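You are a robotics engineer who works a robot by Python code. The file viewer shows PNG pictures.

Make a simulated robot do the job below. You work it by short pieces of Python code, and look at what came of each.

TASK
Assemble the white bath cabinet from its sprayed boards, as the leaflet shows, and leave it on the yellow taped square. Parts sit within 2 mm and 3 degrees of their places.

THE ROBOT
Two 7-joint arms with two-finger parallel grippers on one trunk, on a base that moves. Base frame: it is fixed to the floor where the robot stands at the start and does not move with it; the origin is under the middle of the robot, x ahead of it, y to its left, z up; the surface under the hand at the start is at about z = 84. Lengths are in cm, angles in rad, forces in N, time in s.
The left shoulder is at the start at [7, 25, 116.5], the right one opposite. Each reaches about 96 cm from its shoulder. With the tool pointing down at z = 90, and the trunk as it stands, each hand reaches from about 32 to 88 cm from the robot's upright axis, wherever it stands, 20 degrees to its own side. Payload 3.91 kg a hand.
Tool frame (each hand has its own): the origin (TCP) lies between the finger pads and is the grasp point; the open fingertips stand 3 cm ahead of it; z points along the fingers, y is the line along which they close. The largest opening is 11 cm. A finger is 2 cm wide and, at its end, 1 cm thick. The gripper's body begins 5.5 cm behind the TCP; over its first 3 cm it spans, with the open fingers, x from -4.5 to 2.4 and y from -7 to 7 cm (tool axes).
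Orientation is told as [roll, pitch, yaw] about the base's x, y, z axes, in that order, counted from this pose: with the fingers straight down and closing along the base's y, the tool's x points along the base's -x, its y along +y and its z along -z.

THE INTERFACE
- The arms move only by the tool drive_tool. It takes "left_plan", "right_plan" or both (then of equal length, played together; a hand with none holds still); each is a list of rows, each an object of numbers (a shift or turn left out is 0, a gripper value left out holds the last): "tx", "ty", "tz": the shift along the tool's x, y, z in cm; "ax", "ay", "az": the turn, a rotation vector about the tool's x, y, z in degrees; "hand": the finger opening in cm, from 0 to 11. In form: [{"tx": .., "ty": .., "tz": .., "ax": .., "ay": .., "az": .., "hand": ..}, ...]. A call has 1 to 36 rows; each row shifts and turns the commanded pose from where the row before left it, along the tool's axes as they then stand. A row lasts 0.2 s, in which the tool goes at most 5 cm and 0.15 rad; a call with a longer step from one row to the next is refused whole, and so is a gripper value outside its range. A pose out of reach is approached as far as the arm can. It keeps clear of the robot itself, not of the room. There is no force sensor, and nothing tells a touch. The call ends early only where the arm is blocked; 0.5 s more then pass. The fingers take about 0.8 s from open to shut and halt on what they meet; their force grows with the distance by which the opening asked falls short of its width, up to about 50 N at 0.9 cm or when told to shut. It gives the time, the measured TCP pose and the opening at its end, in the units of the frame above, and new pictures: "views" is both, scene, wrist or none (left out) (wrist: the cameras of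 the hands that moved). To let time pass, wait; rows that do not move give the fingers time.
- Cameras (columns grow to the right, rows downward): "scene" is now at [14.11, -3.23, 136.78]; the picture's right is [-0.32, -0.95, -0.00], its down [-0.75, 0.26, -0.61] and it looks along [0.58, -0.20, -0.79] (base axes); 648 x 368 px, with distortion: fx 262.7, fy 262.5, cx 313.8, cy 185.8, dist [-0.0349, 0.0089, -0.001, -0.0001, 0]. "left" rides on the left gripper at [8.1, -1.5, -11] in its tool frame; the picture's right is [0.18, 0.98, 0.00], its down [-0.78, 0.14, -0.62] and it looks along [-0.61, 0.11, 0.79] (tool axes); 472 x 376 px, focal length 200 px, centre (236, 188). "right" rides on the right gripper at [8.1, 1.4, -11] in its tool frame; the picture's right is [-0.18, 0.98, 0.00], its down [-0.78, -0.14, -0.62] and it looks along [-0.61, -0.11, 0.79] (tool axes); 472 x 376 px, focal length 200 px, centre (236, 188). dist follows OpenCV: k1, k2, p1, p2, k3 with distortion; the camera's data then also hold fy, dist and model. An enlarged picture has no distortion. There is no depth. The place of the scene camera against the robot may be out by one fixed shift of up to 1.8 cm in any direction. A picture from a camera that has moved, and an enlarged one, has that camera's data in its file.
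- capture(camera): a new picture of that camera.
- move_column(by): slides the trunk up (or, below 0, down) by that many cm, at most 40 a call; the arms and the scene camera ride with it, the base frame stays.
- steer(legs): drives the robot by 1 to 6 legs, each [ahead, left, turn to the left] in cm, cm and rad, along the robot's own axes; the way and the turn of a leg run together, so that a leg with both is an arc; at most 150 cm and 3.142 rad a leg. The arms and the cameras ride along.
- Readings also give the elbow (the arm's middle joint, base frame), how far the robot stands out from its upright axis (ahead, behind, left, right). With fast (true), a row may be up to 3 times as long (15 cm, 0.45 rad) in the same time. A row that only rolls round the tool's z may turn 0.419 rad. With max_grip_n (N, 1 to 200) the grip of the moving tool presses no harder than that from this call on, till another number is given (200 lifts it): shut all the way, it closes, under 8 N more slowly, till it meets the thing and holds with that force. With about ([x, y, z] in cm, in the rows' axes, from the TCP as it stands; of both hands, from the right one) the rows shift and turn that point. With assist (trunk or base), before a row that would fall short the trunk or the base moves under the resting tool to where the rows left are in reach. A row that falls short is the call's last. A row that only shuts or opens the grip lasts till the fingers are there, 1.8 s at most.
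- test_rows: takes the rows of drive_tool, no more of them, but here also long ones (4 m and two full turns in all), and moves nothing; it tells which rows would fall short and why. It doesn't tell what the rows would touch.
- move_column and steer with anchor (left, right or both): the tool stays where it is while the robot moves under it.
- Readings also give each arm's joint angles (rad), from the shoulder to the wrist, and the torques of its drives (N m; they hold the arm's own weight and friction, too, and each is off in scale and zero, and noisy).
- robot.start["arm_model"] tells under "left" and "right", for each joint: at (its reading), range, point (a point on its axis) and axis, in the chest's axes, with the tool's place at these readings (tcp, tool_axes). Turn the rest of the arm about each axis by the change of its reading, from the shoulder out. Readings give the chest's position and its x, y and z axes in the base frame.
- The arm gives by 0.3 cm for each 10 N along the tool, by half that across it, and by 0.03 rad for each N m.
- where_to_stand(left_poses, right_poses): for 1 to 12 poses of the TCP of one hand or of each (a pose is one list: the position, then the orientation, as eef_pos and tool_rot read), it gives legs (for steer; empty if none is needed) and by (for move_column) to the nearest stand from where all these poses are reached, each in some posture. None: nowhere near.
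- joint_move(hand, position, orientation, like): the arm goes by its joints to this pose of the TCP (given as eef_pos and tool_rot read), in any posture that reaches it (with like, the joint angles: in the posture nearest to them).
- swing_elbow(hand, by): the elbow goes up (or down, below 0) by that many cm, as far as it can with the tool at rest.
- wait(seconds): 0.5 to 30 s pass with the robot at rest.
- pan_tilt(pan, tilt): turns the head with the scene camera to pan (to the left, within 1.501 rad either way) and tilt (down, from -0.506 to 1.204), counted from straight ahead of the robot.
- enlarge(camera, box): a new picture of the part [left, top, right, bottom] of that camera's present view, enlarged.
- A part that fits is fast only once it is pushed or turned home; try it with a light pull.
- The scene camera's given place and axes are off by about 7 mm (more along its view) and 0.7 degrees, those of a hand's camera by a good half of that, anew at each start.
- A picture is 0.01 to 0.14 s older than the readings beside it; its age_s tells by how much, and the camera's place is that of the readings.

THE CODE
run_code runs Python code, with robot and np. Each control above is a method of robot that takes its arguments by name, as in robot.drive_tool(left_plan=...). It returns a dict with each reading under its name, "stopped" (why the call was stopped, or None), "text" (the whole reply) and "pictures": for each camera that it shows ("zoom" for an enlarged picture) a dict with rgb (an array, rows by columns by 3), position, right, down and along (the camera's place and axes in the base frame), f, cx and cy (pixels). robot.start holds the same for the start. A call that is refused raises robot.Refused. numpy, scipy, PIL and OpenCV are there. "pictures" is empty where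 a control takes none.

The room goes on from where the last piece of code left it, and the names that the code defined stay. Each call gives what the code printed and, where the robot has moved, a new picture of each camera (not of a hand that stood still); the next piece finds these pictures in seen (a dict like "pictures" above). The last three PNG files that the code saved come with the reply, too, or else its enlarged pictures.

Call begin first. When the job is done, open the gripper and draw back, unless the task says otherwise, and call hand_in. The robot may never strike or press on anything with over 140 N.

Request:
begin()

```text
The code runs in /workdir/runs/start0.
clock: 0.0
left_eef_pos: [64.89, -6.57, 114.2]
left_tool_rot: [-0.001, 0.001, 0.002]
left_opening: 11.01
left_joint angles: [1.583, -0.024, -1.073, 1.105, 1.34, -2.014, 1.08]
left_joint torques: [26.01, -0.19, 5.02, 1.65, -0.18, -0.15, -0.47]
left_elbow: [47.1, 22.48, 118.12]
right_eef_pos: [39.89, -41.76, 112.14]
right_tool_rot: [0.0, 0.002, 0.0]
right_opening: 11.0
right_joint angles: [1.229, 1.405, -0.733, 2.175, -1.319, 2.011, -2.339]
right_joint torques: [10.16, 6.88, 7.68, -2.75, -0.01, 0.12, 0.04]
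right_elbow: [15.0, -64.49, 115.1]
trunk travel left (down, up): [-60.0, 34.0]
robot x, y, heading: [-0.11, 0.11, 0.002]
stands out: [70.4, 29.0, 31.5, 72.3]
chest position: [0.4, -0.11, 116.5]
chest axes: [[1.0, 0.0, -0.0036], [0.0, 1.0, 0.002], [0.0036, -0.002, 1.0]]
head pan, tilt: [-0.332, 0.909]
at 0 s; pictures: scene, right, left
```

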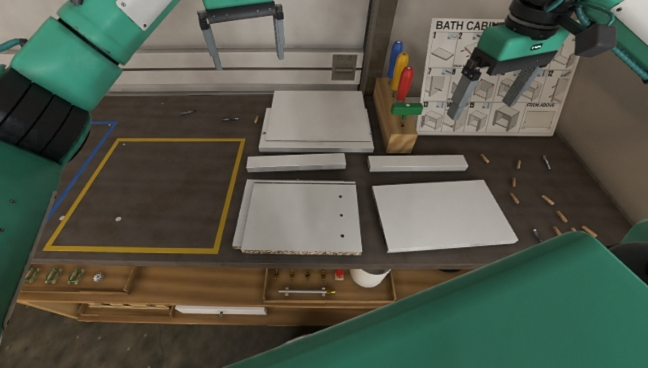

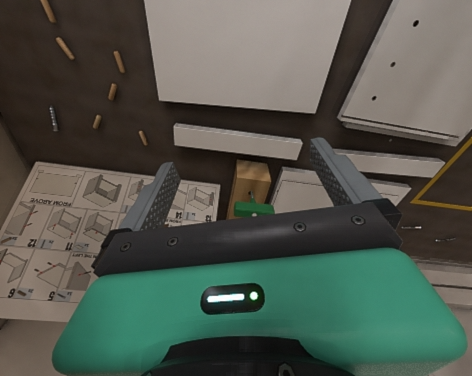

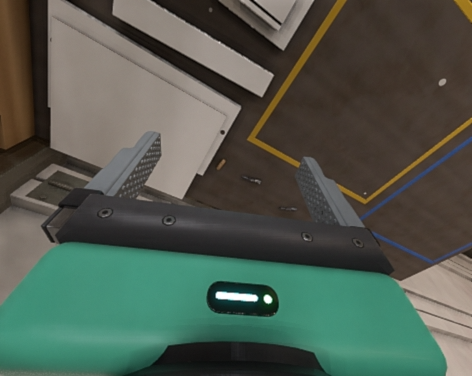

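```python
import json
from PIL import Image
print({k:(v if k!='pictures' else None) for k,v in robot.start.items() if k!='text'})
def save(p,name):
    Image.fromarray(p['rgb']).save(name)
r=robot.enlarge(camera='scene',box=[410,10,590,140]); print(r.keys()); print({k:v for k,v in r['pictures']['zoom'].items() if k!='rgb'}, r['pictures']['zoom']['rgb'].shape); save(r['pictures']['zoom'],'a.png')
r=robot.enlarge(camera='scene',box=[220,80,400,270]); save(r['pictures']['zoom'],'b.png')
r=robot.enlarge(camera='right',box=[0,150,230,320]); save(r['pictures']['zoom'],'c.png')
```

```text
{'stopped': None, 'clock': 0.0, 'left_eef_pos': [64.89, -6.57, 114.2], 'left_tool_rot': [-0.001, 0.001, 0.002], 'left_opening': 11.01, 'left_joint angles': [1.583, -0.024, -1.073, 1.105, 1.34, -2.014, 1.08], 'left_joint torques': [26.01, -0.19, 5.02, 1.65, -0.18, -0.15, -0.47], 'left_elbow': [47.1, 22.48, 118.12], 'right_eef_pos': [39.89, -41.76, 112.14], 'right_tool_rot': [0.0, 0.002, 0.0], 'right_opening': 11.0, 'right_joint angles': [1.229, 1.405, -0.733, 2.175, -1.319, 2.011, -2.339], 'right_joint torques': [10.16, 6.88, 7.68, -2.75, -0.01, 0.12, 0.04], 'right_elbow': [15.0, -64.49, 115.1], 'trunk travel left (down, up)': [-60.0, 34.0], 'robot x, y, heading': [-0.11, 0.11, 0.002], 'stands out': [70.4, 29.0, 31.5, 72.3], 'chest position': [0.4, -0.11, 116.5], 'chest axes': [[1.0, 0.0, -0.0036], [0.0, 1.0, 0.002], [0.0036, -0.002, 1.0]], 'head pan, tilt': [-0.332, 0.909], 'pictures': None, 'arm_model': {'left': {'at': [1.58266, -0.02443, -1.07425, 1.10392, 1.34111, -2.01394, 1.08018], 'range': [[-1.15192, 2.96706], [-0.40143, 2.56563], [-2.56563, 2.56563], [0.03491, 2.51327], [-2.86234, 2.86234], [-2.00713, 2.00713], [-3.00197, 3.00197]], 'point': [[6.58, 17.67, 0.02], [6.58, 25.23, 0.01],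 [18.57, 24.94, 0.19], [46.5, 22.5, 1.59], [53.33, 13.83, 6.32], [64.0, -6.17, 17.23], [64.04, -6.19, 11.73]], 'axis': [[0.0, -1.0, 0.002], [-0.0156, 0.002, 0.9999], [-0.9996, 0.0245, -0.0156], [0.002, -0.478, -0.8784], [-0.424, 0.7951, -0.4337], [-0.8814, -0.4723, -0.0042], [-0.0062, 0.0028, 1.0]], 'slides': [False, False, False, False, False, False, False], 'tcp': [64.12, -6.23, -1.77], 'tool_axes': [[-1.0, -0.0013, -0.0062], [-0.0013, 1.0, -0.0028], [0.0062, -0.0028, -1.0]]}, 'right': {'at': [1.22924, 1.40429, -0.73234, 2.17555, -1.32034, 2.01027, -2.33857], 'range': [[-1.15192, 2.96706], [-0.40143, 2.56563], [-2.56563, 2.56563], [0.03491, 2.51327], [-2.86234, 2.86234], [-2.00713, 2.00713], [-3.00197, 3.00197]], 'point': [[6.58, -17.21, 0.09], [6.57, -24.77, 0.11], [8.45, -36.6, -0.53], [14.57, -63.99, -1.05], [23.22, -57.76, 4.47], [38.96, -41.34, 15.22], [39.0, -41.36, 9.72]], 'axis': [[0.0, -1.0, 0.002], [-0.3315, -0.0019, -0.9434], [0.1564, -0.9863, -0.053], [-0.4701, -0.1215, 0.8742], [0.6256, 0.6527, 0.4272], [-0.7197, 0.6943, -0.0069], [0.0064, -0.0033, -1.0]], 'slides': [False, False, False, False, False, False, False], 'tcp': [39.08, -41.4, -3.78], 'tool_axes': [[-1.0, -0.0003, -0.0064], [-0.0003, 1.0, -0.0034], [0.0064, -0.0033, -1.0]]}}}
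dict_keys(['stopped', 'text', '2.75 times; it has an f, cx and cy of its own', 'pictures'])
{'position': array([ 14.11,  -3.23, 136.78]), 'right': array([-3.249e-01, -9.458e-01, -7.000e-04]), 'down': array([-0.7485,  0.2576, -0.611 ]), 'along': array([ 0.5781, -0.198 , -0.7916]), 'f': 722.6, 'cx': -201.6, 'cy': 498.5, 'age_s': 0.03} (372, 648, 3)
at 0 s; pictures: a.png, b.png, c.png
```

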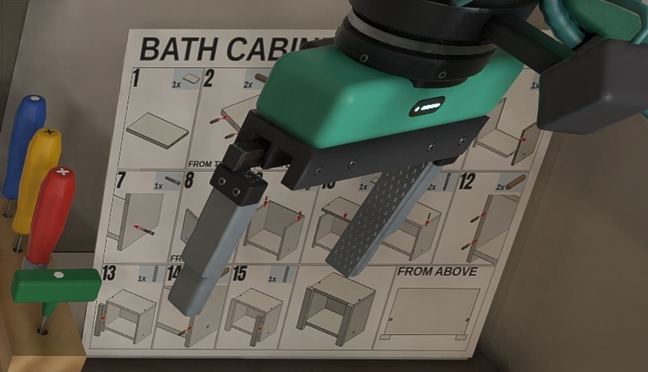

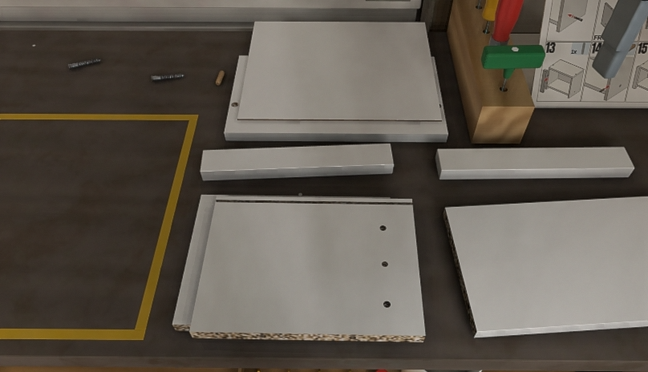

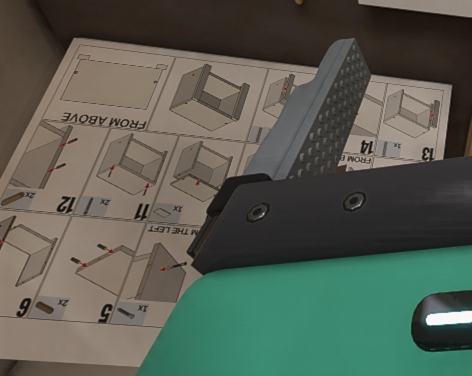

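```python
lib = r'''
import numpy as np, cv2, time
from PIL import Image, ImageDraw
from scipy.spatial.transform import Rotation as Rot
R0=np.diag([-1.,1,-1])
def rpy2R(r): return Rot.from_euler('xyz',r).as_matrix()@R0
def R2rpy(R): return Rot.from_matrix(R@R0.T).as_euler('xyz')
def Rz(d): return Rot.from_euler('z',d,degrees=True).as_matrix()
def Ry(d): return Rot.from_euler('y',d,degrees=True).as_matrix()
def Rx(d): return Rot.from_euler('x',d,degrees=True).as_matrix()
def A(*a): return np.array(a,float) if len(a)>1 else np.array(a[0],float)
def unit(v): v=np.array(v,float); return v/np.linalg.norm(v)
def Rzy(z,y):
    z=unit(z); y=np.array(y,float); y=unit(y-z*(y@z)); return np.column_stack([np.cross(y,z),y,z])
S={}
def upd(r):
    for k,v in r.items():
        if k not in('pictures','text'): S[k]=v
    return r
def pose(h): return A(S[h+'_eef_pos']), rpy2R(S[h+'_tool_rot'])
def save(p,name): Image.fromarray(p['rgb'] if isinstance(p,dict) else p).save(name)
def st():
    for h in('left','right'):
        print(h,S[h+'_eef_pos'],np.round(np.degrees(S[h+'_tool_rot']),1),'open',S[h+'_opening'],'q',S[h+'_joint angles'],'elb',S[h+'_elbow'])
    print('base',S['robot x, y, heading'],'chest',S['chest position'],'t',S['clock'])
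def mkrows(p0,R0_,p1,R1,step=4.0,astep=0.13,nmin=1):
    rv=Rot.from_matrix(R0_.T@R1).as_rotvec()
    n=max(nmin,int(np.ceil(np.linalg.norm(p1-p0)/step)),int(np.ceil(np.linalg.norm(rv)/astep)))
    rows=[];R=R0_.copy();d=(p1-p0)/n;dr=Rot.from_rotvec(rv/n).as_matrix();a=np.degrees(rv/n)
    for i in range(n):
        t=R.T@d
        rows.append(dict(tx=float(t[0]),ty=float(t[1]),tz=float(t[2]),ax=float(a[0]),ay=float(a[1]),az=float(a[2])))
        R=R@dr
    return rows
'''
open('lib.py','w').write(lib); exec(lib)
upd(robot.start)
p,R=pose('right')
rows=mkrows(p,R,p+A(-5,-18,6),R)
r=upd(robot.drive_tool(right_plan=rows)); print(r['text'])
r=robot.enlarge(camera='scene',box=[410,10,590,140]); save(r['pictures']['zoom'],'a.png')
```

```text
clock: 2.1
left_eef_pos: [64.88, -6.54, 114.2]
left_tool_rot: [-0.001, 0.001, 0.002]
left_opening: 11.01
left_joint angles: [1.58, -0.023, -1.075, 1.105, 1.34, -2.014, 1.079]
left_joint torques: [26.25, -0.55, 5.45, 1.43, 0.02, -0.23, -0.25]
left_elbow: [46.9, 22.33, 118.07]
right_eef_pos: [34.82, -59.7, 118.38]
right_tool_rot: [0.001, 0.002, 0.0]
right_opening: 11.0
right_joint angles: [1.129, 1.77, -0.63, 1.881, -1.316, 2.019, -2.93]
right_joint torques: [4.62, 10.17, 8.18, -2.58, 0.07, -0.01, 0.07]
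right_elbow: [1.34, -64.28, 121.09]
right joints allow a turn about the tool's z of: [6.283, 0.0]
trunk travel left (down, up): [-60.0, 34.0]
robot x, y, heading: [-0.11, 0.11, 0.002]
stands out: [70.4, 29.0, 31.4, 71.5]
chest position: [0.41, -0.36, 116.55]
chest axes: [[1.0, -0.0001, -0.0033], [0.0001, 1.0, 0.0023], [0.0033, -0.0023, 1.0]]
head pan, tilt: [-0.332, 0.909]
at 2 s; pictures: scene, right, a.png
```

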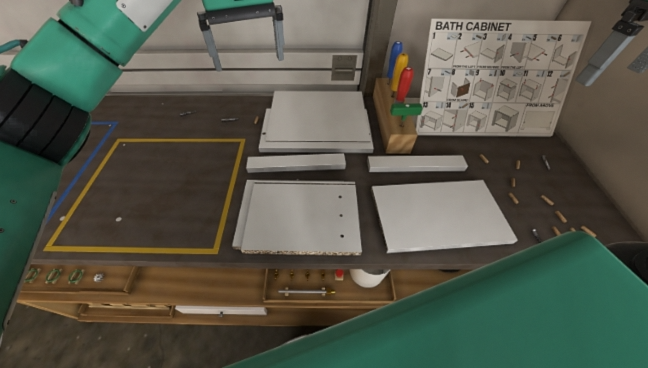

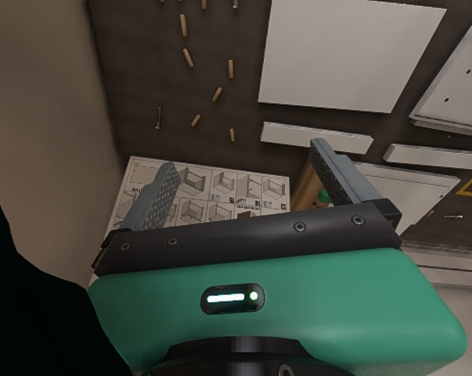

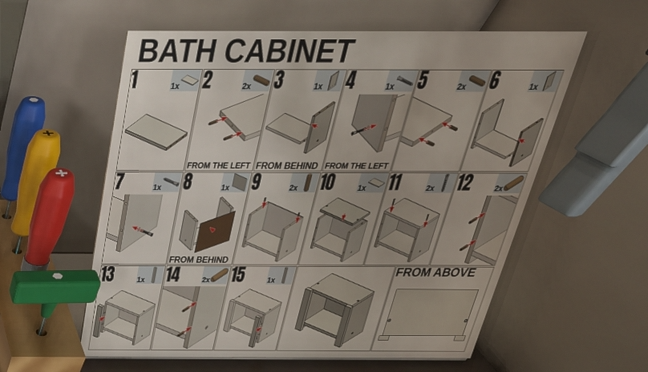

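```python
def zoom(cam,box,name=None,up=1):
    r=robot.enlarge(camera=cam,box=[float(b) for b in box]); p=r['pictures']['zoom']
    if name:
        im=p['rgb']
        if up!=1: im=cv2.resize(im,None,fx=up,fy=up,interpolation=cv2.INTER_CUBIC)
        save(im,name)
    return p
p=zoom('scene',[425,30,505,75],'a.png',2); print(p['f'],p['rgb'].shape)
p=zoom('scene',[495,30,585,75],'b.png',2)
p=zoom('scene',[420,66,500,105],'c.png',2)
```

```text
2039.9 (372, 648, 3)
at 2 s; pictures: a.png, b.png, c.png
```

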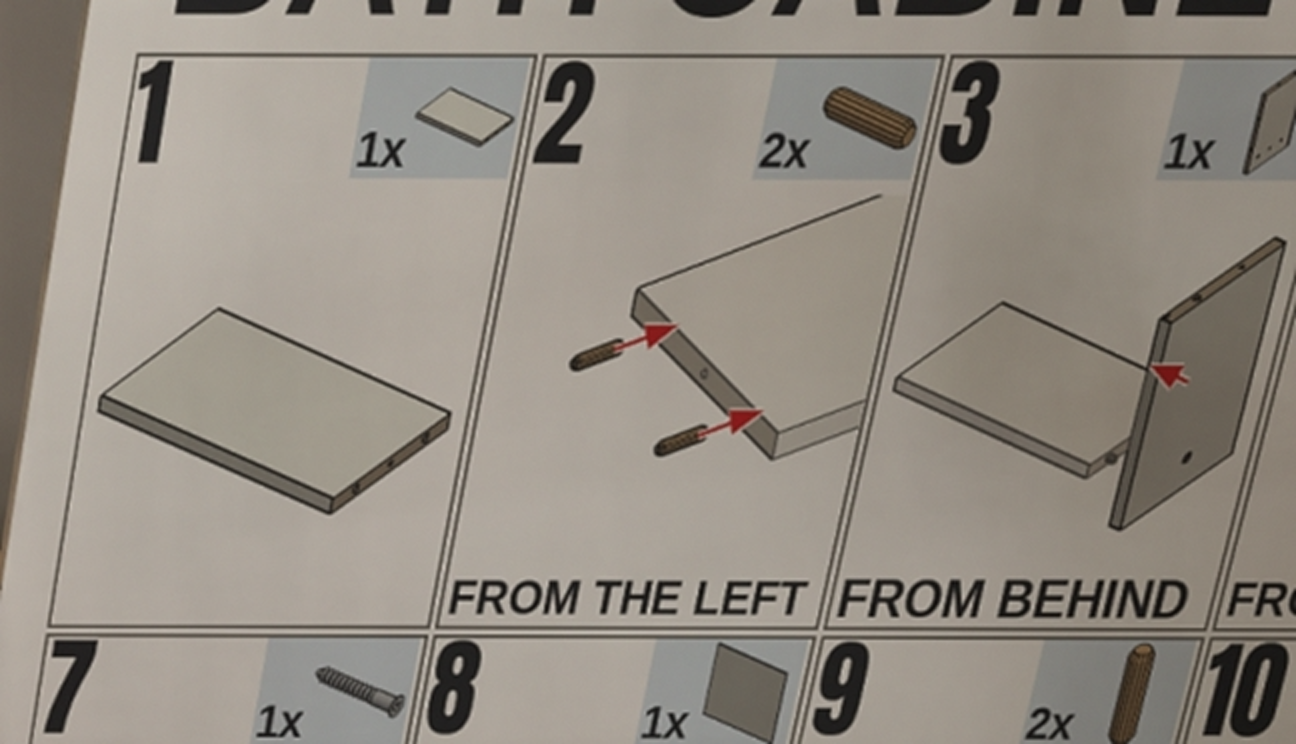

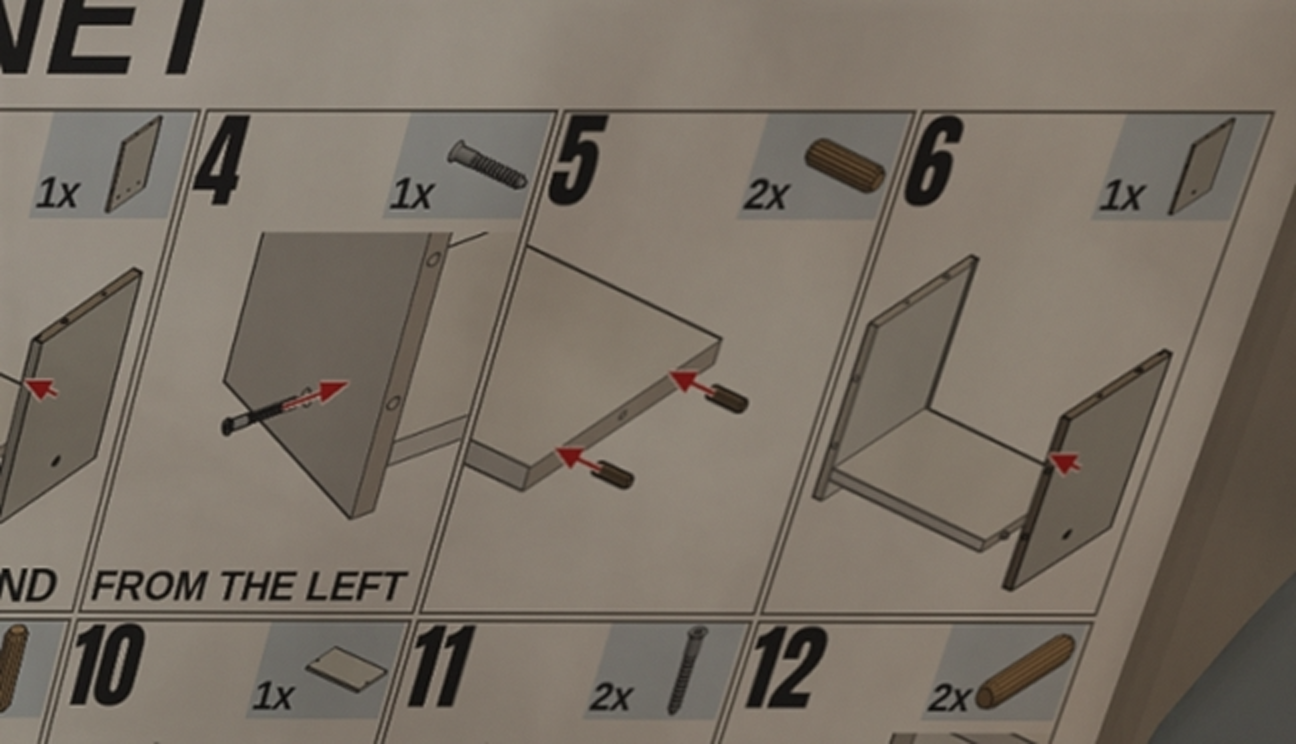

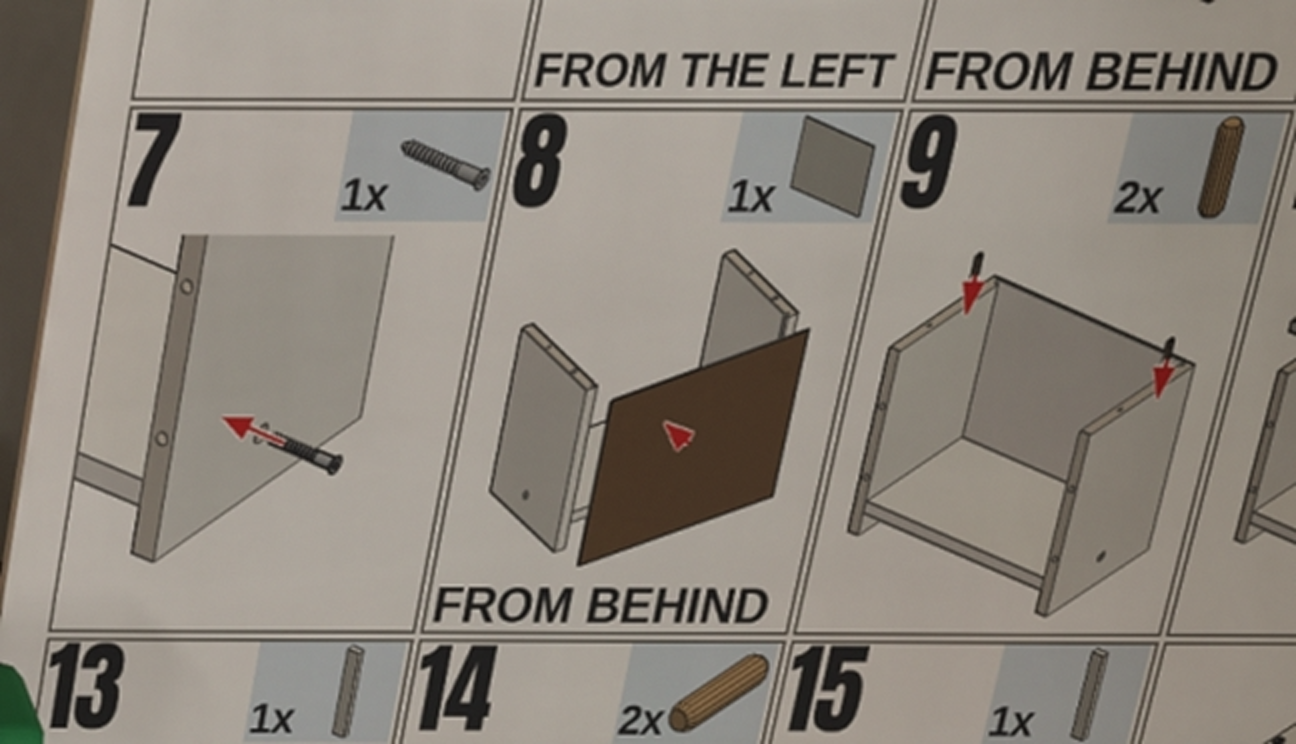

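```python
p=zoom('scene',[495,66,575,105],'a.png',2)
p=zoom('scene',[415,98,495,137],'b.png',2)
p=zoom('scene',[485,98,565,137],'c.png',2)
```

```text
at 2 s; pictures: a.png, b.png, c.png
```

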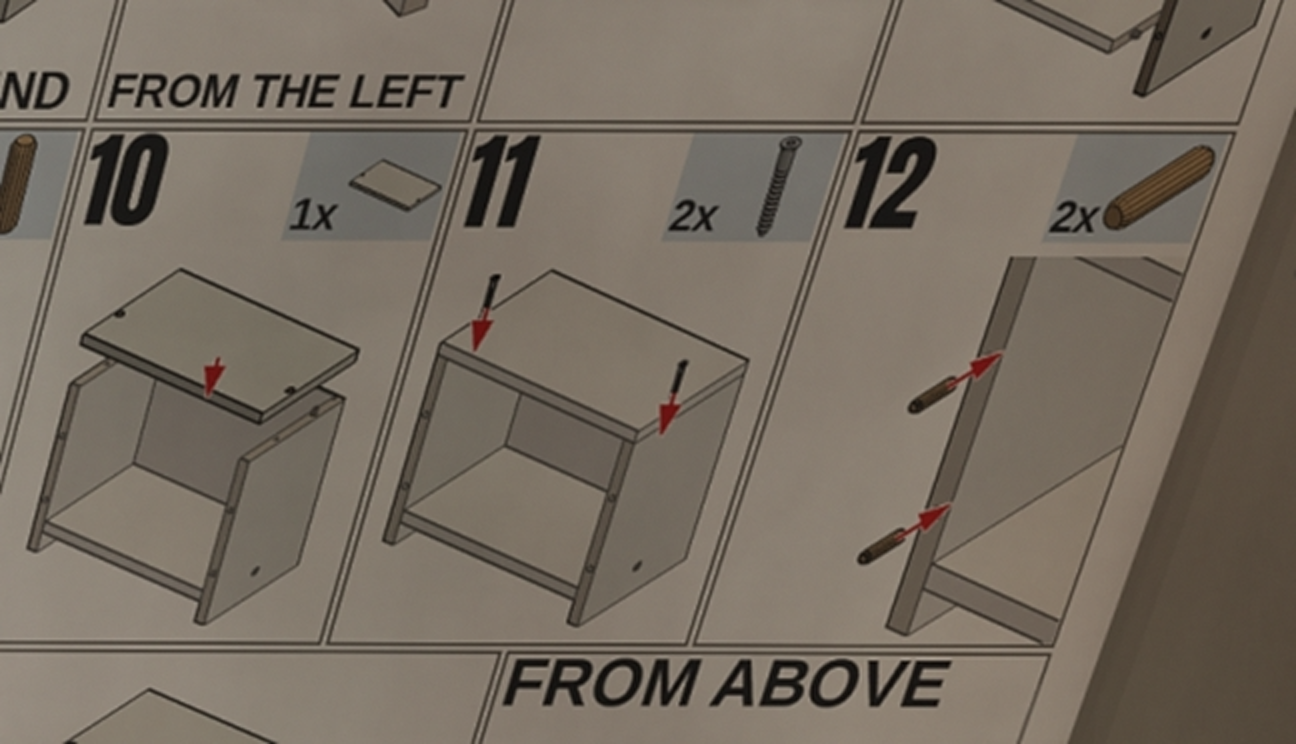

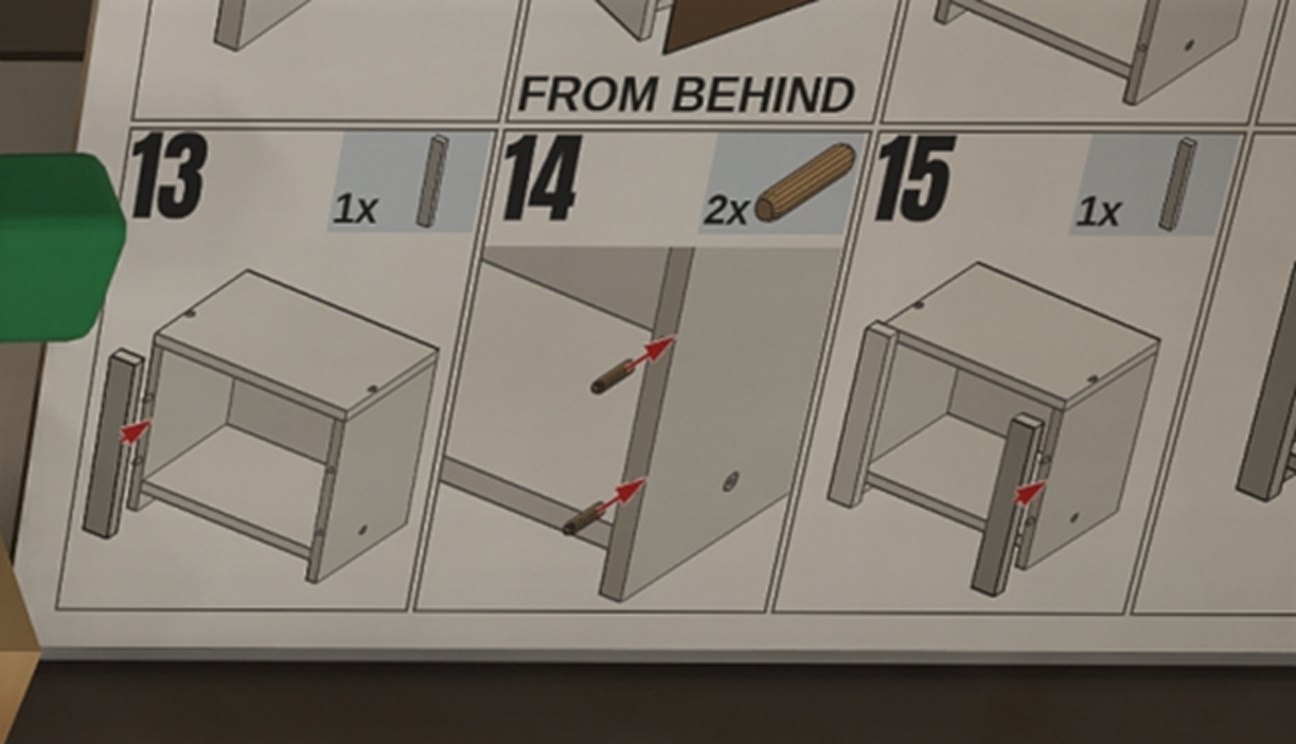

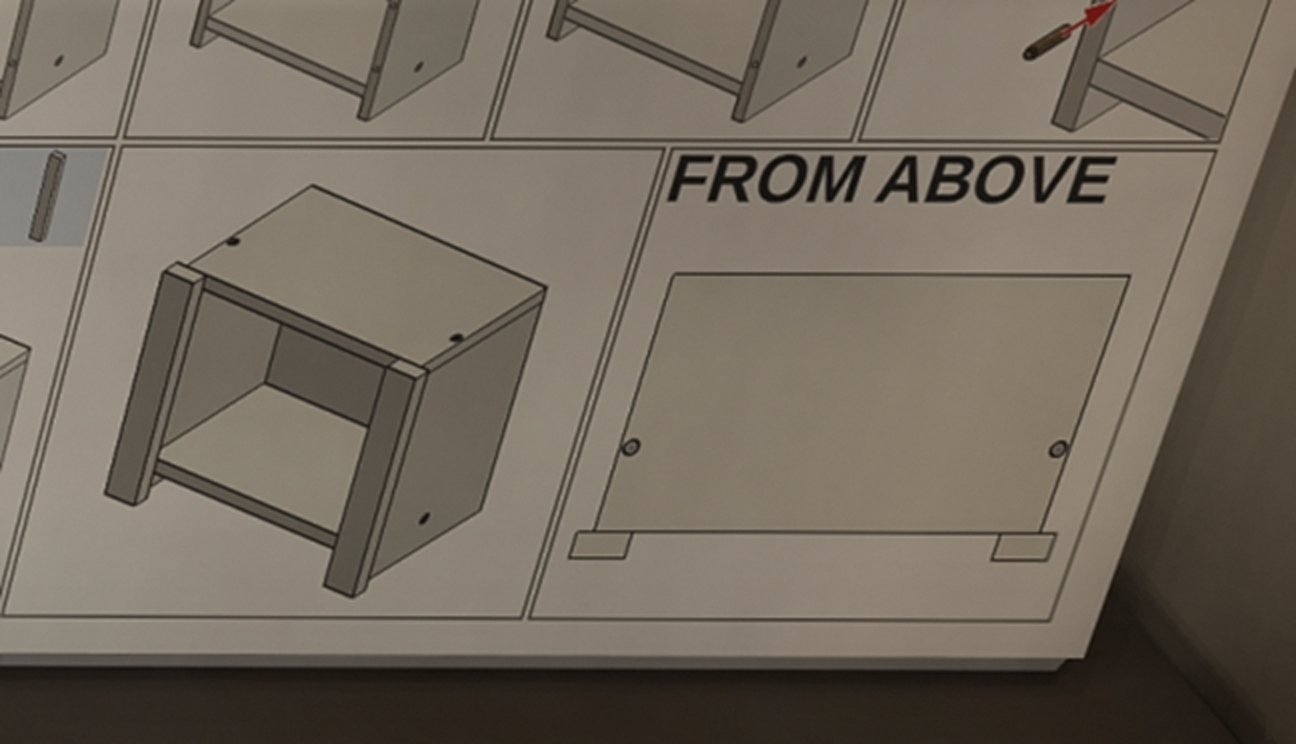

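```python
import datetime
p=zoom('scene',[460,140,620,250],'a.png',2)
p=zoom('scene',[365,30,435,160],'b.png',2)
p=zoom('scene',[160,85,385,185],'c.png',2)
```

```text
at 2 s; pictures: a.png, b.png, c.png
```

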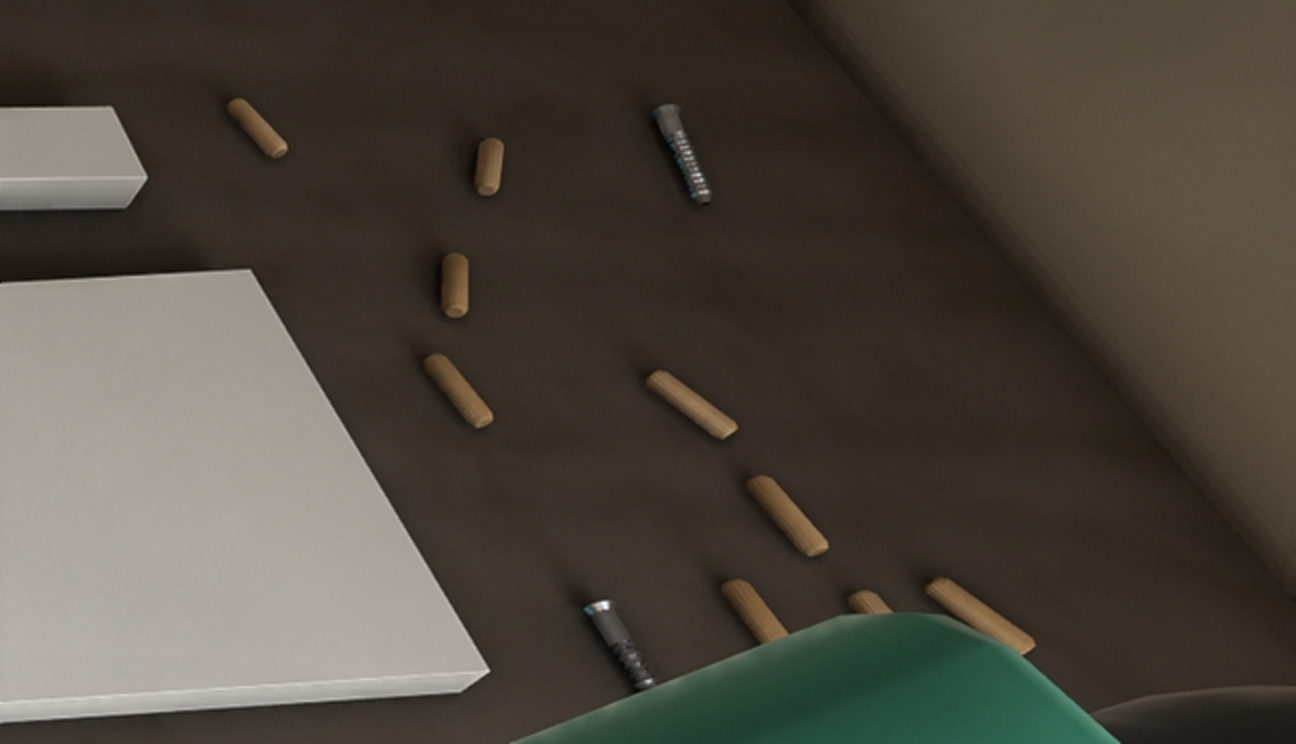

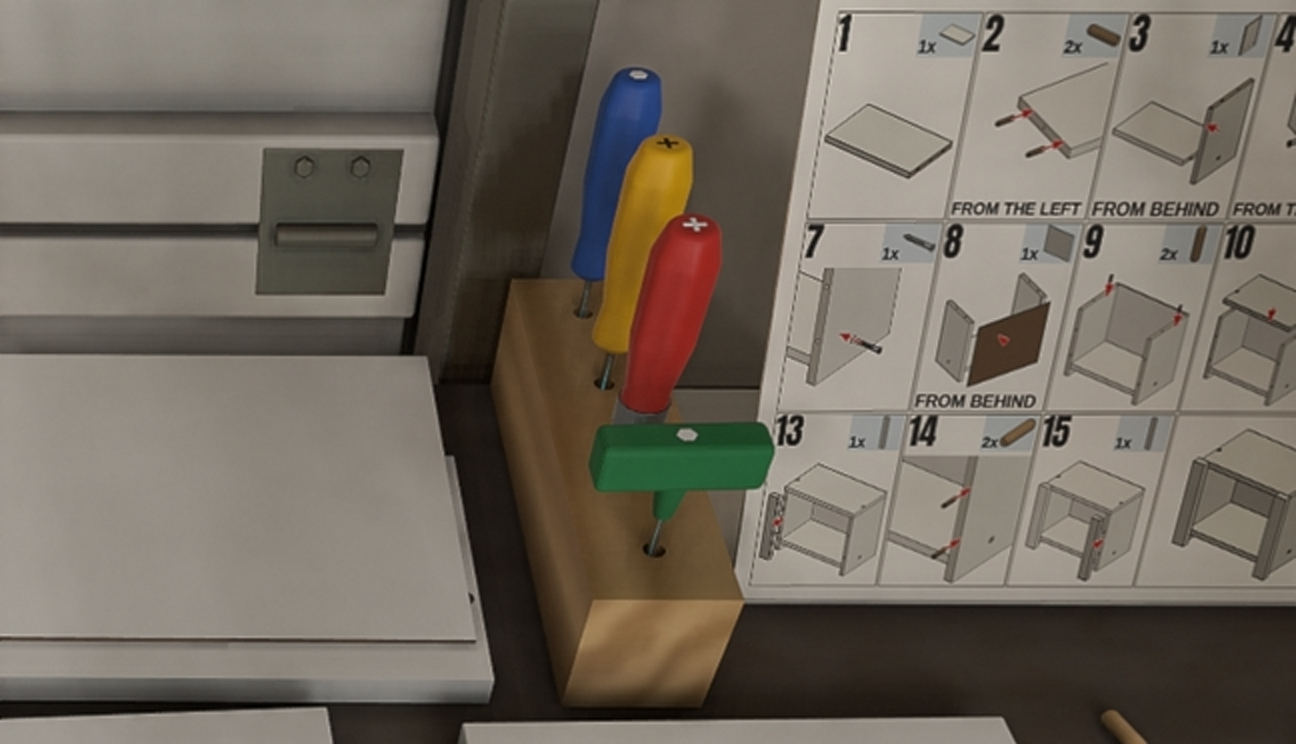

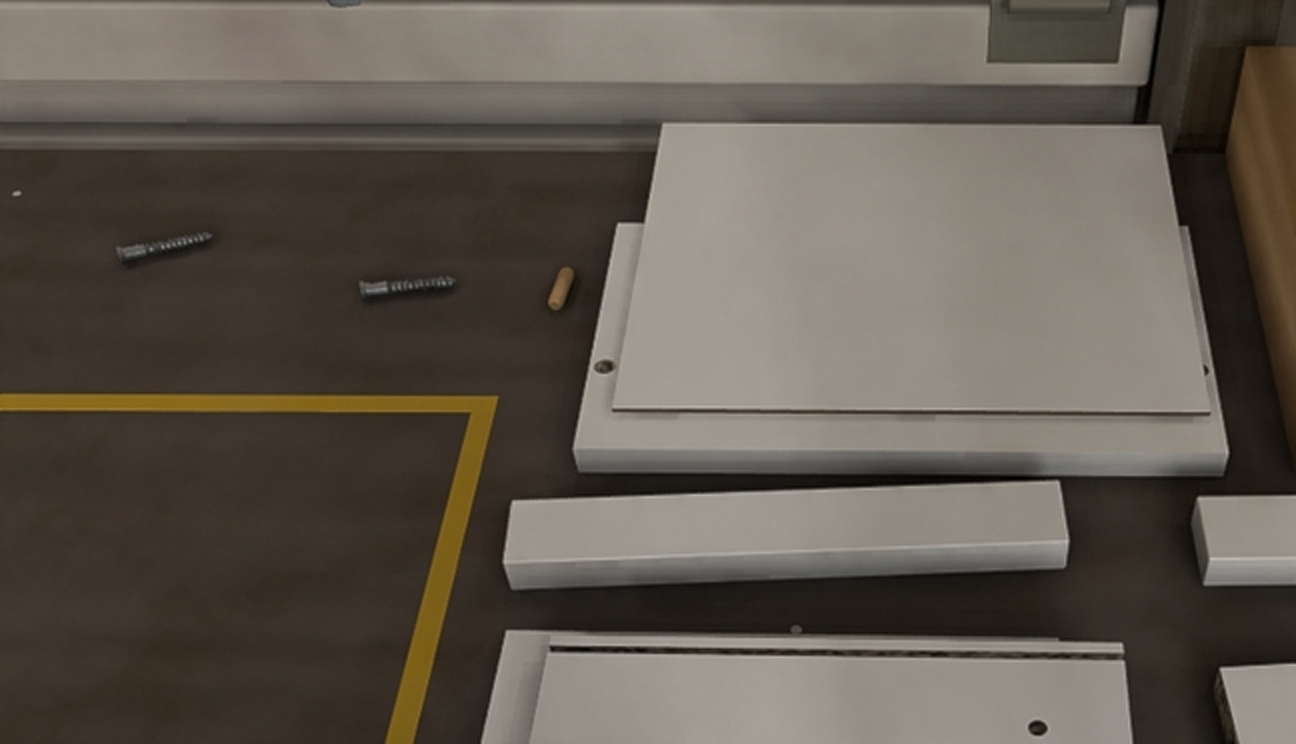

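```python
lib2 = r'''
def camR(p): 
    M=np.column_stack([p['right'],p['down'],p['along']]); u,s,vt=np.linalg.svd(M); return u@vt
def camK(p): return np.array([[p['f'],0,p['cx']],[0,p.get('fy',p['f']),p['cy']],[0,0,1.]])
def camD(p): return np.array(p['dist'],float) if p.get('dist') is not None else np.zeros(5)
def ray(p,u,v):
    x=cv2.undistortPoints(np.array([[[u,v]]],float),camK(p),camD(p))[0,0]
    return A(p['position']),unit(camR(p)@A(x[0],x[1],1))
def onz(p,u,v,z):
    o,d=ray(p,u,v); return o+d*(z-o[2])/d[2]
def onplane(p,u,v,P,n):
    o,d=ray(p,u,v); n=A(n); return o+d*((A(P)-o)@n)/(d@n)
def proj(p,X):
    X=np.array(X,float); sh=X.shape[:-1]; Xc=(X.reshape(-1,3)-A(p['position']))@camR(p)
    z=np.where(Xc[:,2]>0.1,Xc[:,2],np.nan)
    x=Xc[:,0]/z;y=Xc[:,1]/z;k1,k2,p1,p2,k3=camD(p);r2=x*x+y*y;f=1+k1*r2+k2*r2**2+k3*r2**3
    xd=x*f+2*p1*x*y+p2*(r2+2*x*x);yd=y*f+p1*(r2+2*y*y)+2*p2*x*y;K=camK(p)
    return np.stack([K[0,0]*xd+K[0,2],K[1,1]*yd+K[1,2]],-1).reshape(sh+(2,))
def tri(obs):
    M=np.zeros((3,3));b=np.zeros(3);rs=[ray(*o) for o in obs]
    for o,d in rs: Q=np.eye(3)-np.outer(d,d);M+=Q;b+=Q@o
    X=np.linalg.solve(M,b); return X,[round(float(np.linalg.norm(np.cross(X-o,d))),3) for o,d in rs]
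def rect(p,O,eu,ev,ur,vr,s,grid=None,gain=1.0):
    # picture of the plane O+u*eu+v*ev ; columns = u, rows = v ; s px per cm
    U,V=np.meshgrid(np.arange(ur[0],ur[1],1/s),np.arange(vr[0],vr[1],1/s))
    X=A(O)+U[...,None]*A(eu)+V[...,None]*A(ev); m=np.nan_to_num(proj(p,X),nan=-1).astype(np.float32)
    im=cv2.remap(p['rgb'],m[...,0],m[...,1],cv2.INTER_CUBIC)
    im=np.clip(im*float(gain),0,255).astype(np.uint8)
    if grid:
        for u in np.arange(np.ceil(ur[0]/grid)*grid,ur[1],grid):
            c=int(round((u-ur[0])*s)); cv2.putText(im,'%g'%round(u,2),(c+2,12),0,0.4,(255,255,0),1)
            for v in np.arange(np.ceil(vr[0]/grid)*grid,vr[1],grid):
                r_=int(round((v-vr[0])*s)); cv2.drawMarker(im,(c,r_),(0,255,255),cv2.MARKER_CROSS,5,1)
        for v in np.arange(np.ceil(vr[0]/grid)*grid,vr[1],grid):
            r_=int(round((v-vr[0])*s)); cv2.putText(im,'%g'%round(v,2),(2,r_-2),0,0.4,(255,255,0),1)
    return im
def zoom(cam,box,name=None,up=1):
    r=robot.enlarge(camera=cam,box=[float(b) for b in box]); p=r['pictures']['zoom']
    if name:
        im=p['rgb']
        if up!=1: im=cv2.resize(im,None,fx=up,fy=up,interpolation=cv2.INTER_CUBIC)
        save(im,name)
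    return p
def cap(cam): return robot.capture(camera=cam)['pictures'][cam]
'''
open('lib.py','a').write(lib2); exec(lib2)
ps=cap('scene'); print({k:v for k,v in ps.items() if k!='rgb'})
for n,uv in dict(y1=(45,250),y2=(218,253),y3=(245,139),y4=(119,139),e1=(30,262),e2=(450,268),w1=(120,93),w2=(372,95),w3=(622,225)).items(): print(n,onz(ps,*uv,84).round(1))
```

```text
{'position': array([ 14.06,  -3.28, 136.93]), 'right': array([-0.325 , -0.9457, -0.0011]), 'down': array([-0.7483,  0.2579, -0.6112]), 'along': array([ 0.5783, -0.1978, -0.7915]), 'f': 262.7, 'cx': 313.8, 'cy': 185.8, 'fy': 262.5, 'dist': array([-0.0349,  0.0089, -0.001 , -0.0001,  0.    ]), 'model': 'radial', 'age_s': 0.039}
y1 [55.  45.1 84. ]
y2 [42.2  8.8 84. ]
y3 [76.  -2.9 84. ]
y4 [88.7 33.2 84. ]
e1 [52.9 47.5 84. ]
e2 [ 23.2 -36.2  84. ]
w1 [115.3  35.7  84. ]
w2 [ 84.  -48.8  84. ]
w3 [ 18.1 -81.   84. ]
at 2 s; pictures: none, as the robot has not moved
```

```python
lib3=r'''
BA=-19.4
RB=Rz(BA)
def W(*a): return RB@A(*a)      # bench -> base
def B(p): return (np.array(p,float))@RB   # base -> bench
def top(p,z,ur,vr,s,grid=None,gain=1.0):
    # bench axes; picture: up = +u, right = -v. labels: columns -v, rows -u
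    return rect(p,A(0,0,z),W(0,-1,0),W(-1,0,0),(-vr[1],-vr[0]),(-ur[1],-ur[0]),s,grid,gain)
'''
open('lib.py','a').write(lib3); exec(lib3)
save(top(ps,84,(25,105),(-75,75),8,10,1.3),'a.png')
r=upd(robot.pan_tilt(pan=0.5,tilt=0.75)); save(r['pictures']['scene'],'b.png')
r=upd(robot.pan_tilt(pan=-1.2,tilt=0.7)); save(r['pictures']['scene'],'c.png')
r=upd(robot.pan_tilt(pan=-0.332,tilt=0.5))
```

```text
at 7 s; pictures: scene, a.png, b.png, c.png
```

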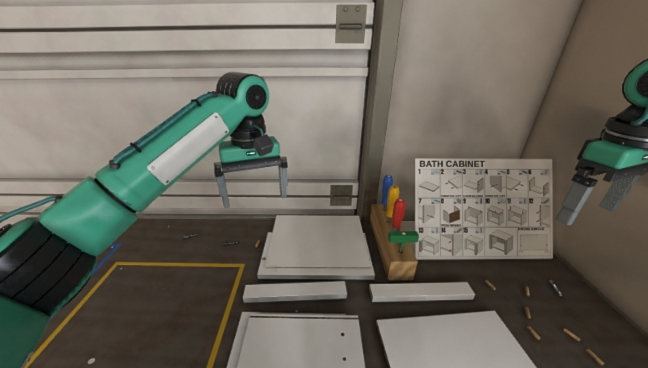

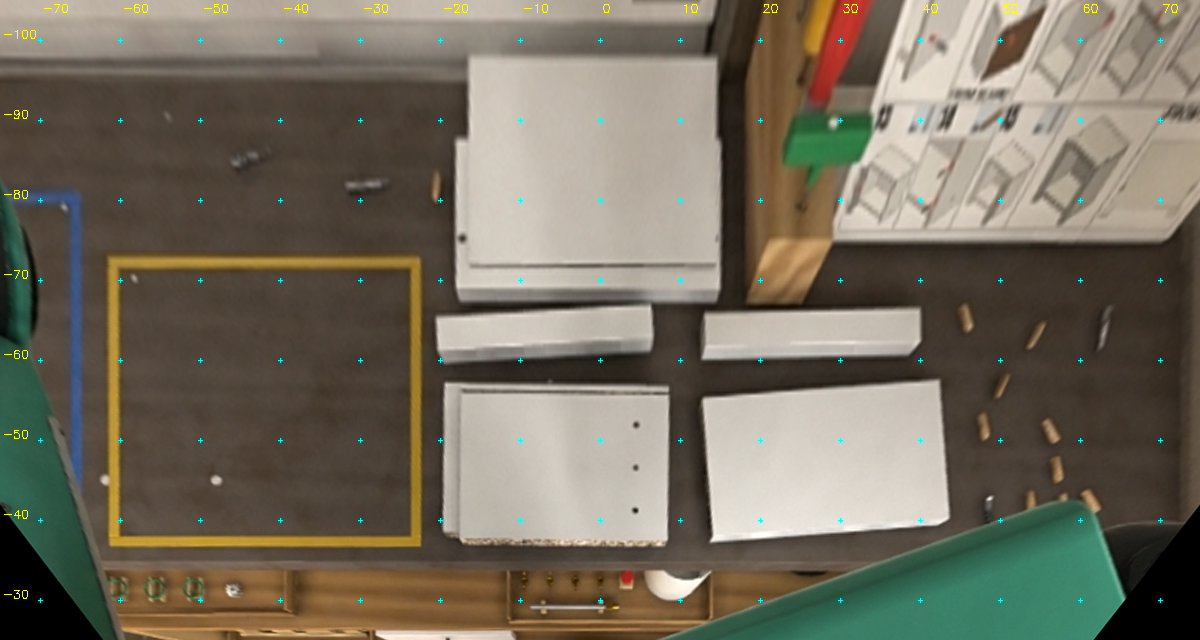

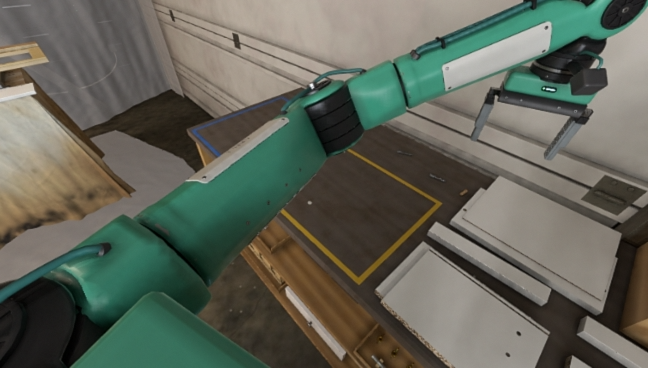

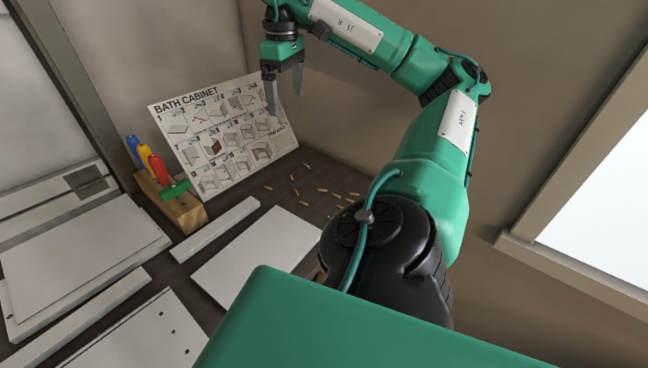

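```python
lib4=r'''
from scipy.optimize import least_squares
AM=robot.start['arm_model']
def chest():
    M=np.array(S['chest axes']).T; u,s,vt=np.linalg.svd(M); return A(S['chest position']),u@vt
_AM={h:dict(at=A(AM[h]['at']),pt=A(AM[h]['point']),ax=np.array([unit(a) for a in AM[h]['axis']]),tcp=A(AM[h]['tcp']),R=np.array(AM[h]['tool_axes']).T,rng=A(AM[h]['range'])) for h in AM}
def rod(a,t):
    K=np.array([[0,-a[2],a[1]],[a[2],0,-a[0]],[-a[1],a[0],0]]); return np.eye(3)+np.sin(t)*K+(1-np.cos(t))*K@K
def fk(h,q,ch=None,full=False):
    m=_AM[h]; t,R=ch if ch is not None else chest(); t=t.copy(); pts=[];axs=[]
    for i in range(7):
        pts.append(R@m['pt'][i]+t); axs.append(R@m['ax'][i])
        Ri=rod(m['ax'][i],q[i]-m['at'][i]); t=t+R@(m['pt'][i]-Ri@m['pt'][i]); R=R@Ri
    p=R@m['tcp']+t; Rt=R@m['R']
    return (p,Rt,np.array(pts),np.array(axs)) if full else (p,Rt)
def jac(h,q,ch=None):
    p,R,pts,axs=fk(h,q,ch,True); return np.vstack([np.cross(axs,p-pts).T,axs.T]),p,R,pts
def ik(h,p,R,q0,ch=None,marg=0.05,it=80,center=0.0):
    m=_AM[h]; lo=m['rng'][:,0]+marg; hi=m['rng'][:,1]-marg; q=np.clip(A(q0),lo,hi); ch=ch if ch is not None else chest()
    for k in range(it):
        J,pc,Rc,_=jac(h,q,ch); e=np.r_[(p-pc)/30,Rot.from_matrix(R@Rc.T).as_rotvec()]; J=J.copy(); J[:3]/=30
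        if np.linalg.norm(e)<2e-4 and (center==0 or k>25): break
        w=np.ones(7)
        for _ in range(3):
            Jw=J*w; Ji=Jw.T@np.linalg.inv(Jw@Jw.T+1e-4*np.eye(6)); dq=Ji@e
            if center and k<25:
                g=-center*((q-(lo+hi)/2)/((hi-lo)/2))**5*w; dq=dq+(g-Ji@(Jw@g))
            bad=((q>=hi-1e-9)&(dq>0))|((q<=lo+1e-9)&(dq<0))
            if not bad.any(): break
            w[bad]=0
        dq*=min(1,0.4/max(1e-9,np.abs(dq).max())); q=np.clip(q+dq,lo,hi)
    pc,Rc=fk(h,q,ch); return q,np.linalg.norm(p-pc)+30*np.linalg.norm(Rot.from_matrix(R@Rc.T).as_rotvec())
def qmarg(h,q): r=_AM[h]['rng']; return float(np.minimum(q-r[:,0],r[:,1]-q).min())
def iks(h,p,R,ch=None,n=25,seed=0):
    rg=np.random.default_rng(seed); r=_AM[h]['rng']; out=[]
    for i in range(n):
        q,e=ik(h,p,R,r[:,0]+(r[:,1]-r[:,0])*rg.random(7),ch,center=0.3)
        if e<0.1 and all(np.abs(q-o).max()>0.35 for o in out): out.append(q)
    return sorted(out,key=lambda q:-qmarg(h,q))
def Q(h): return A(S[h+'_joint angles'])
'''
open('lib.py','a').write(lib4); exec(lib4)
for h in ('left','right'):
    p,R,pts,ax=fk(h,Q(h),None,True); print(p.round(2),pose(h)[0],np.round(R2rpy(R),3),pts[3].round(1),S[h+'_elbow'])
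r=upd(robot.pan_tilt(pan=1.5,tilt=0.9)); a=r['pictures']['scene']
r=upd(robot.pan_tilt(pan=1.5,tilt=0.3)); b=r['pictures']['scene']
save(np.vstack([a['rgb'],b['rgb']]),'a.png')
r=upd(robot.pan_tilt(pan=0,tilt=1.2))
```

```text
[ 64.58  -6.57 114.43] [ 64.91  -6.56 114.2 ] [-0.001 -0.003  0.002] [ 46.9  22.2 118. ] [46.9, 22.33, 118.07]
[ 34.3  -59.52 118.41] [ 34.79 -59.69 118.34] [ 0.    -0.     0.001] [  1.5 -64.6 120.9] [1.4, -64.45, 121.14]
at 13 s; pictures: scene, a.png
```

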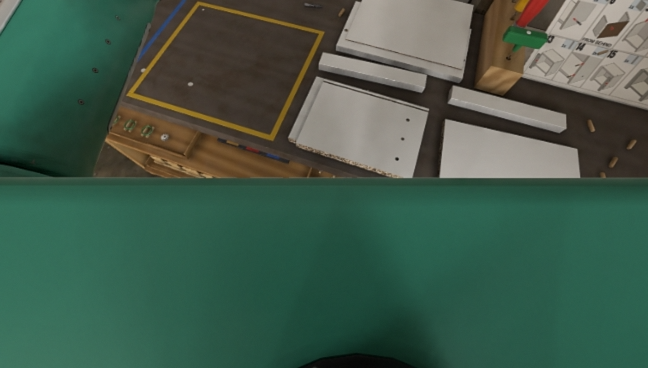

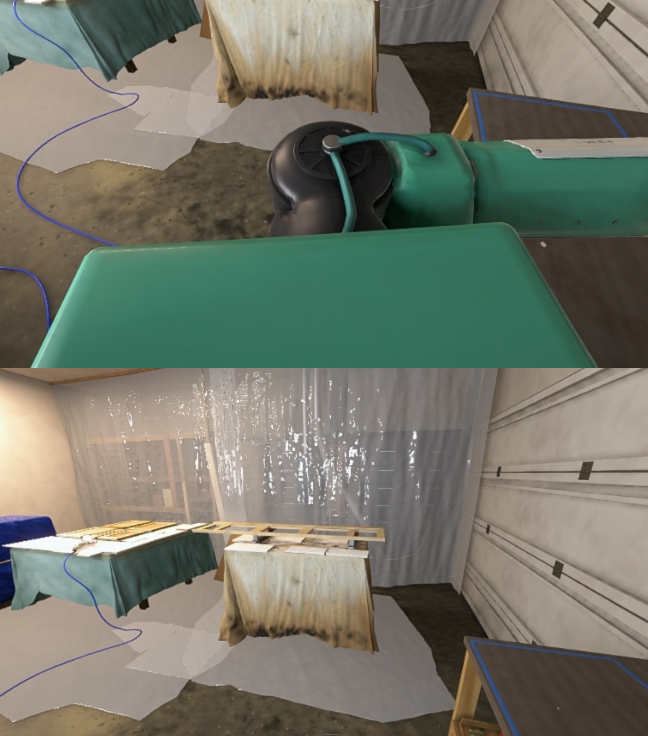

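```python
r=upd(robot.move_column(by=8)); print(r['stopped'])
r=upd(robot.pan_tilt(pan=0,tilt=0.85))
r=upd(robot.steer(legs=[[-6,24,0],[0,0,-0.339]])); print(r['text'])
print(B(A(S['robot x, y, heading'][0],S['robot x, y, heading'][1],0)))
```

```text
None
clock: 19.2
left_eef_pos: [53.06, -3.92, 122.19]
left_tool_rot: [0.002, 0.001, -0.337]
left_opening: 11.01
left_joint angles: [1.58, -0.024, -1.072, 1.103, 1.339, -2.016, 1.079]
left_joint torques: [26.07, 0.65, 4.47, 2.04, -0.01, -0.14, -0.41]
left_elbow: [45.36, 29.25, 125.97]
right_eef_pos: [7.0, -43.93, 126.22]
right_tool_rot: [0.003, 0.003, -0.336]
right_opening: 11.0
right_joint angles: [1.107, 1.777, -0.614, 1.883, -1.311, 2.011, -2.934]
right_joint torques: [4.03, 10.17, 8.34, -3.01, -0.12, 0.14, -0.02]
right_elbow: [-26.24, -37.5, 129.17]
trunk travel left (down, up): [-68.1, 25.9]
robot x, y, heading: [-5.76, 23.69, -0.335]
stands out: [70.5, 29.0, 31.4, 71.5]
chest position: [-5.82, 23.43, 124.56]
chest axes: [[0.9436, -0.3309, -0.0033], [0.331, 0.9436, 0.0021], [0.0024, -0.0031, 1.0]]
head pan, tilt: [0.0, 0.85]
[-13.30185972  20.43169665   0.        ]
at 19 s; pictures: scene, right, left
```

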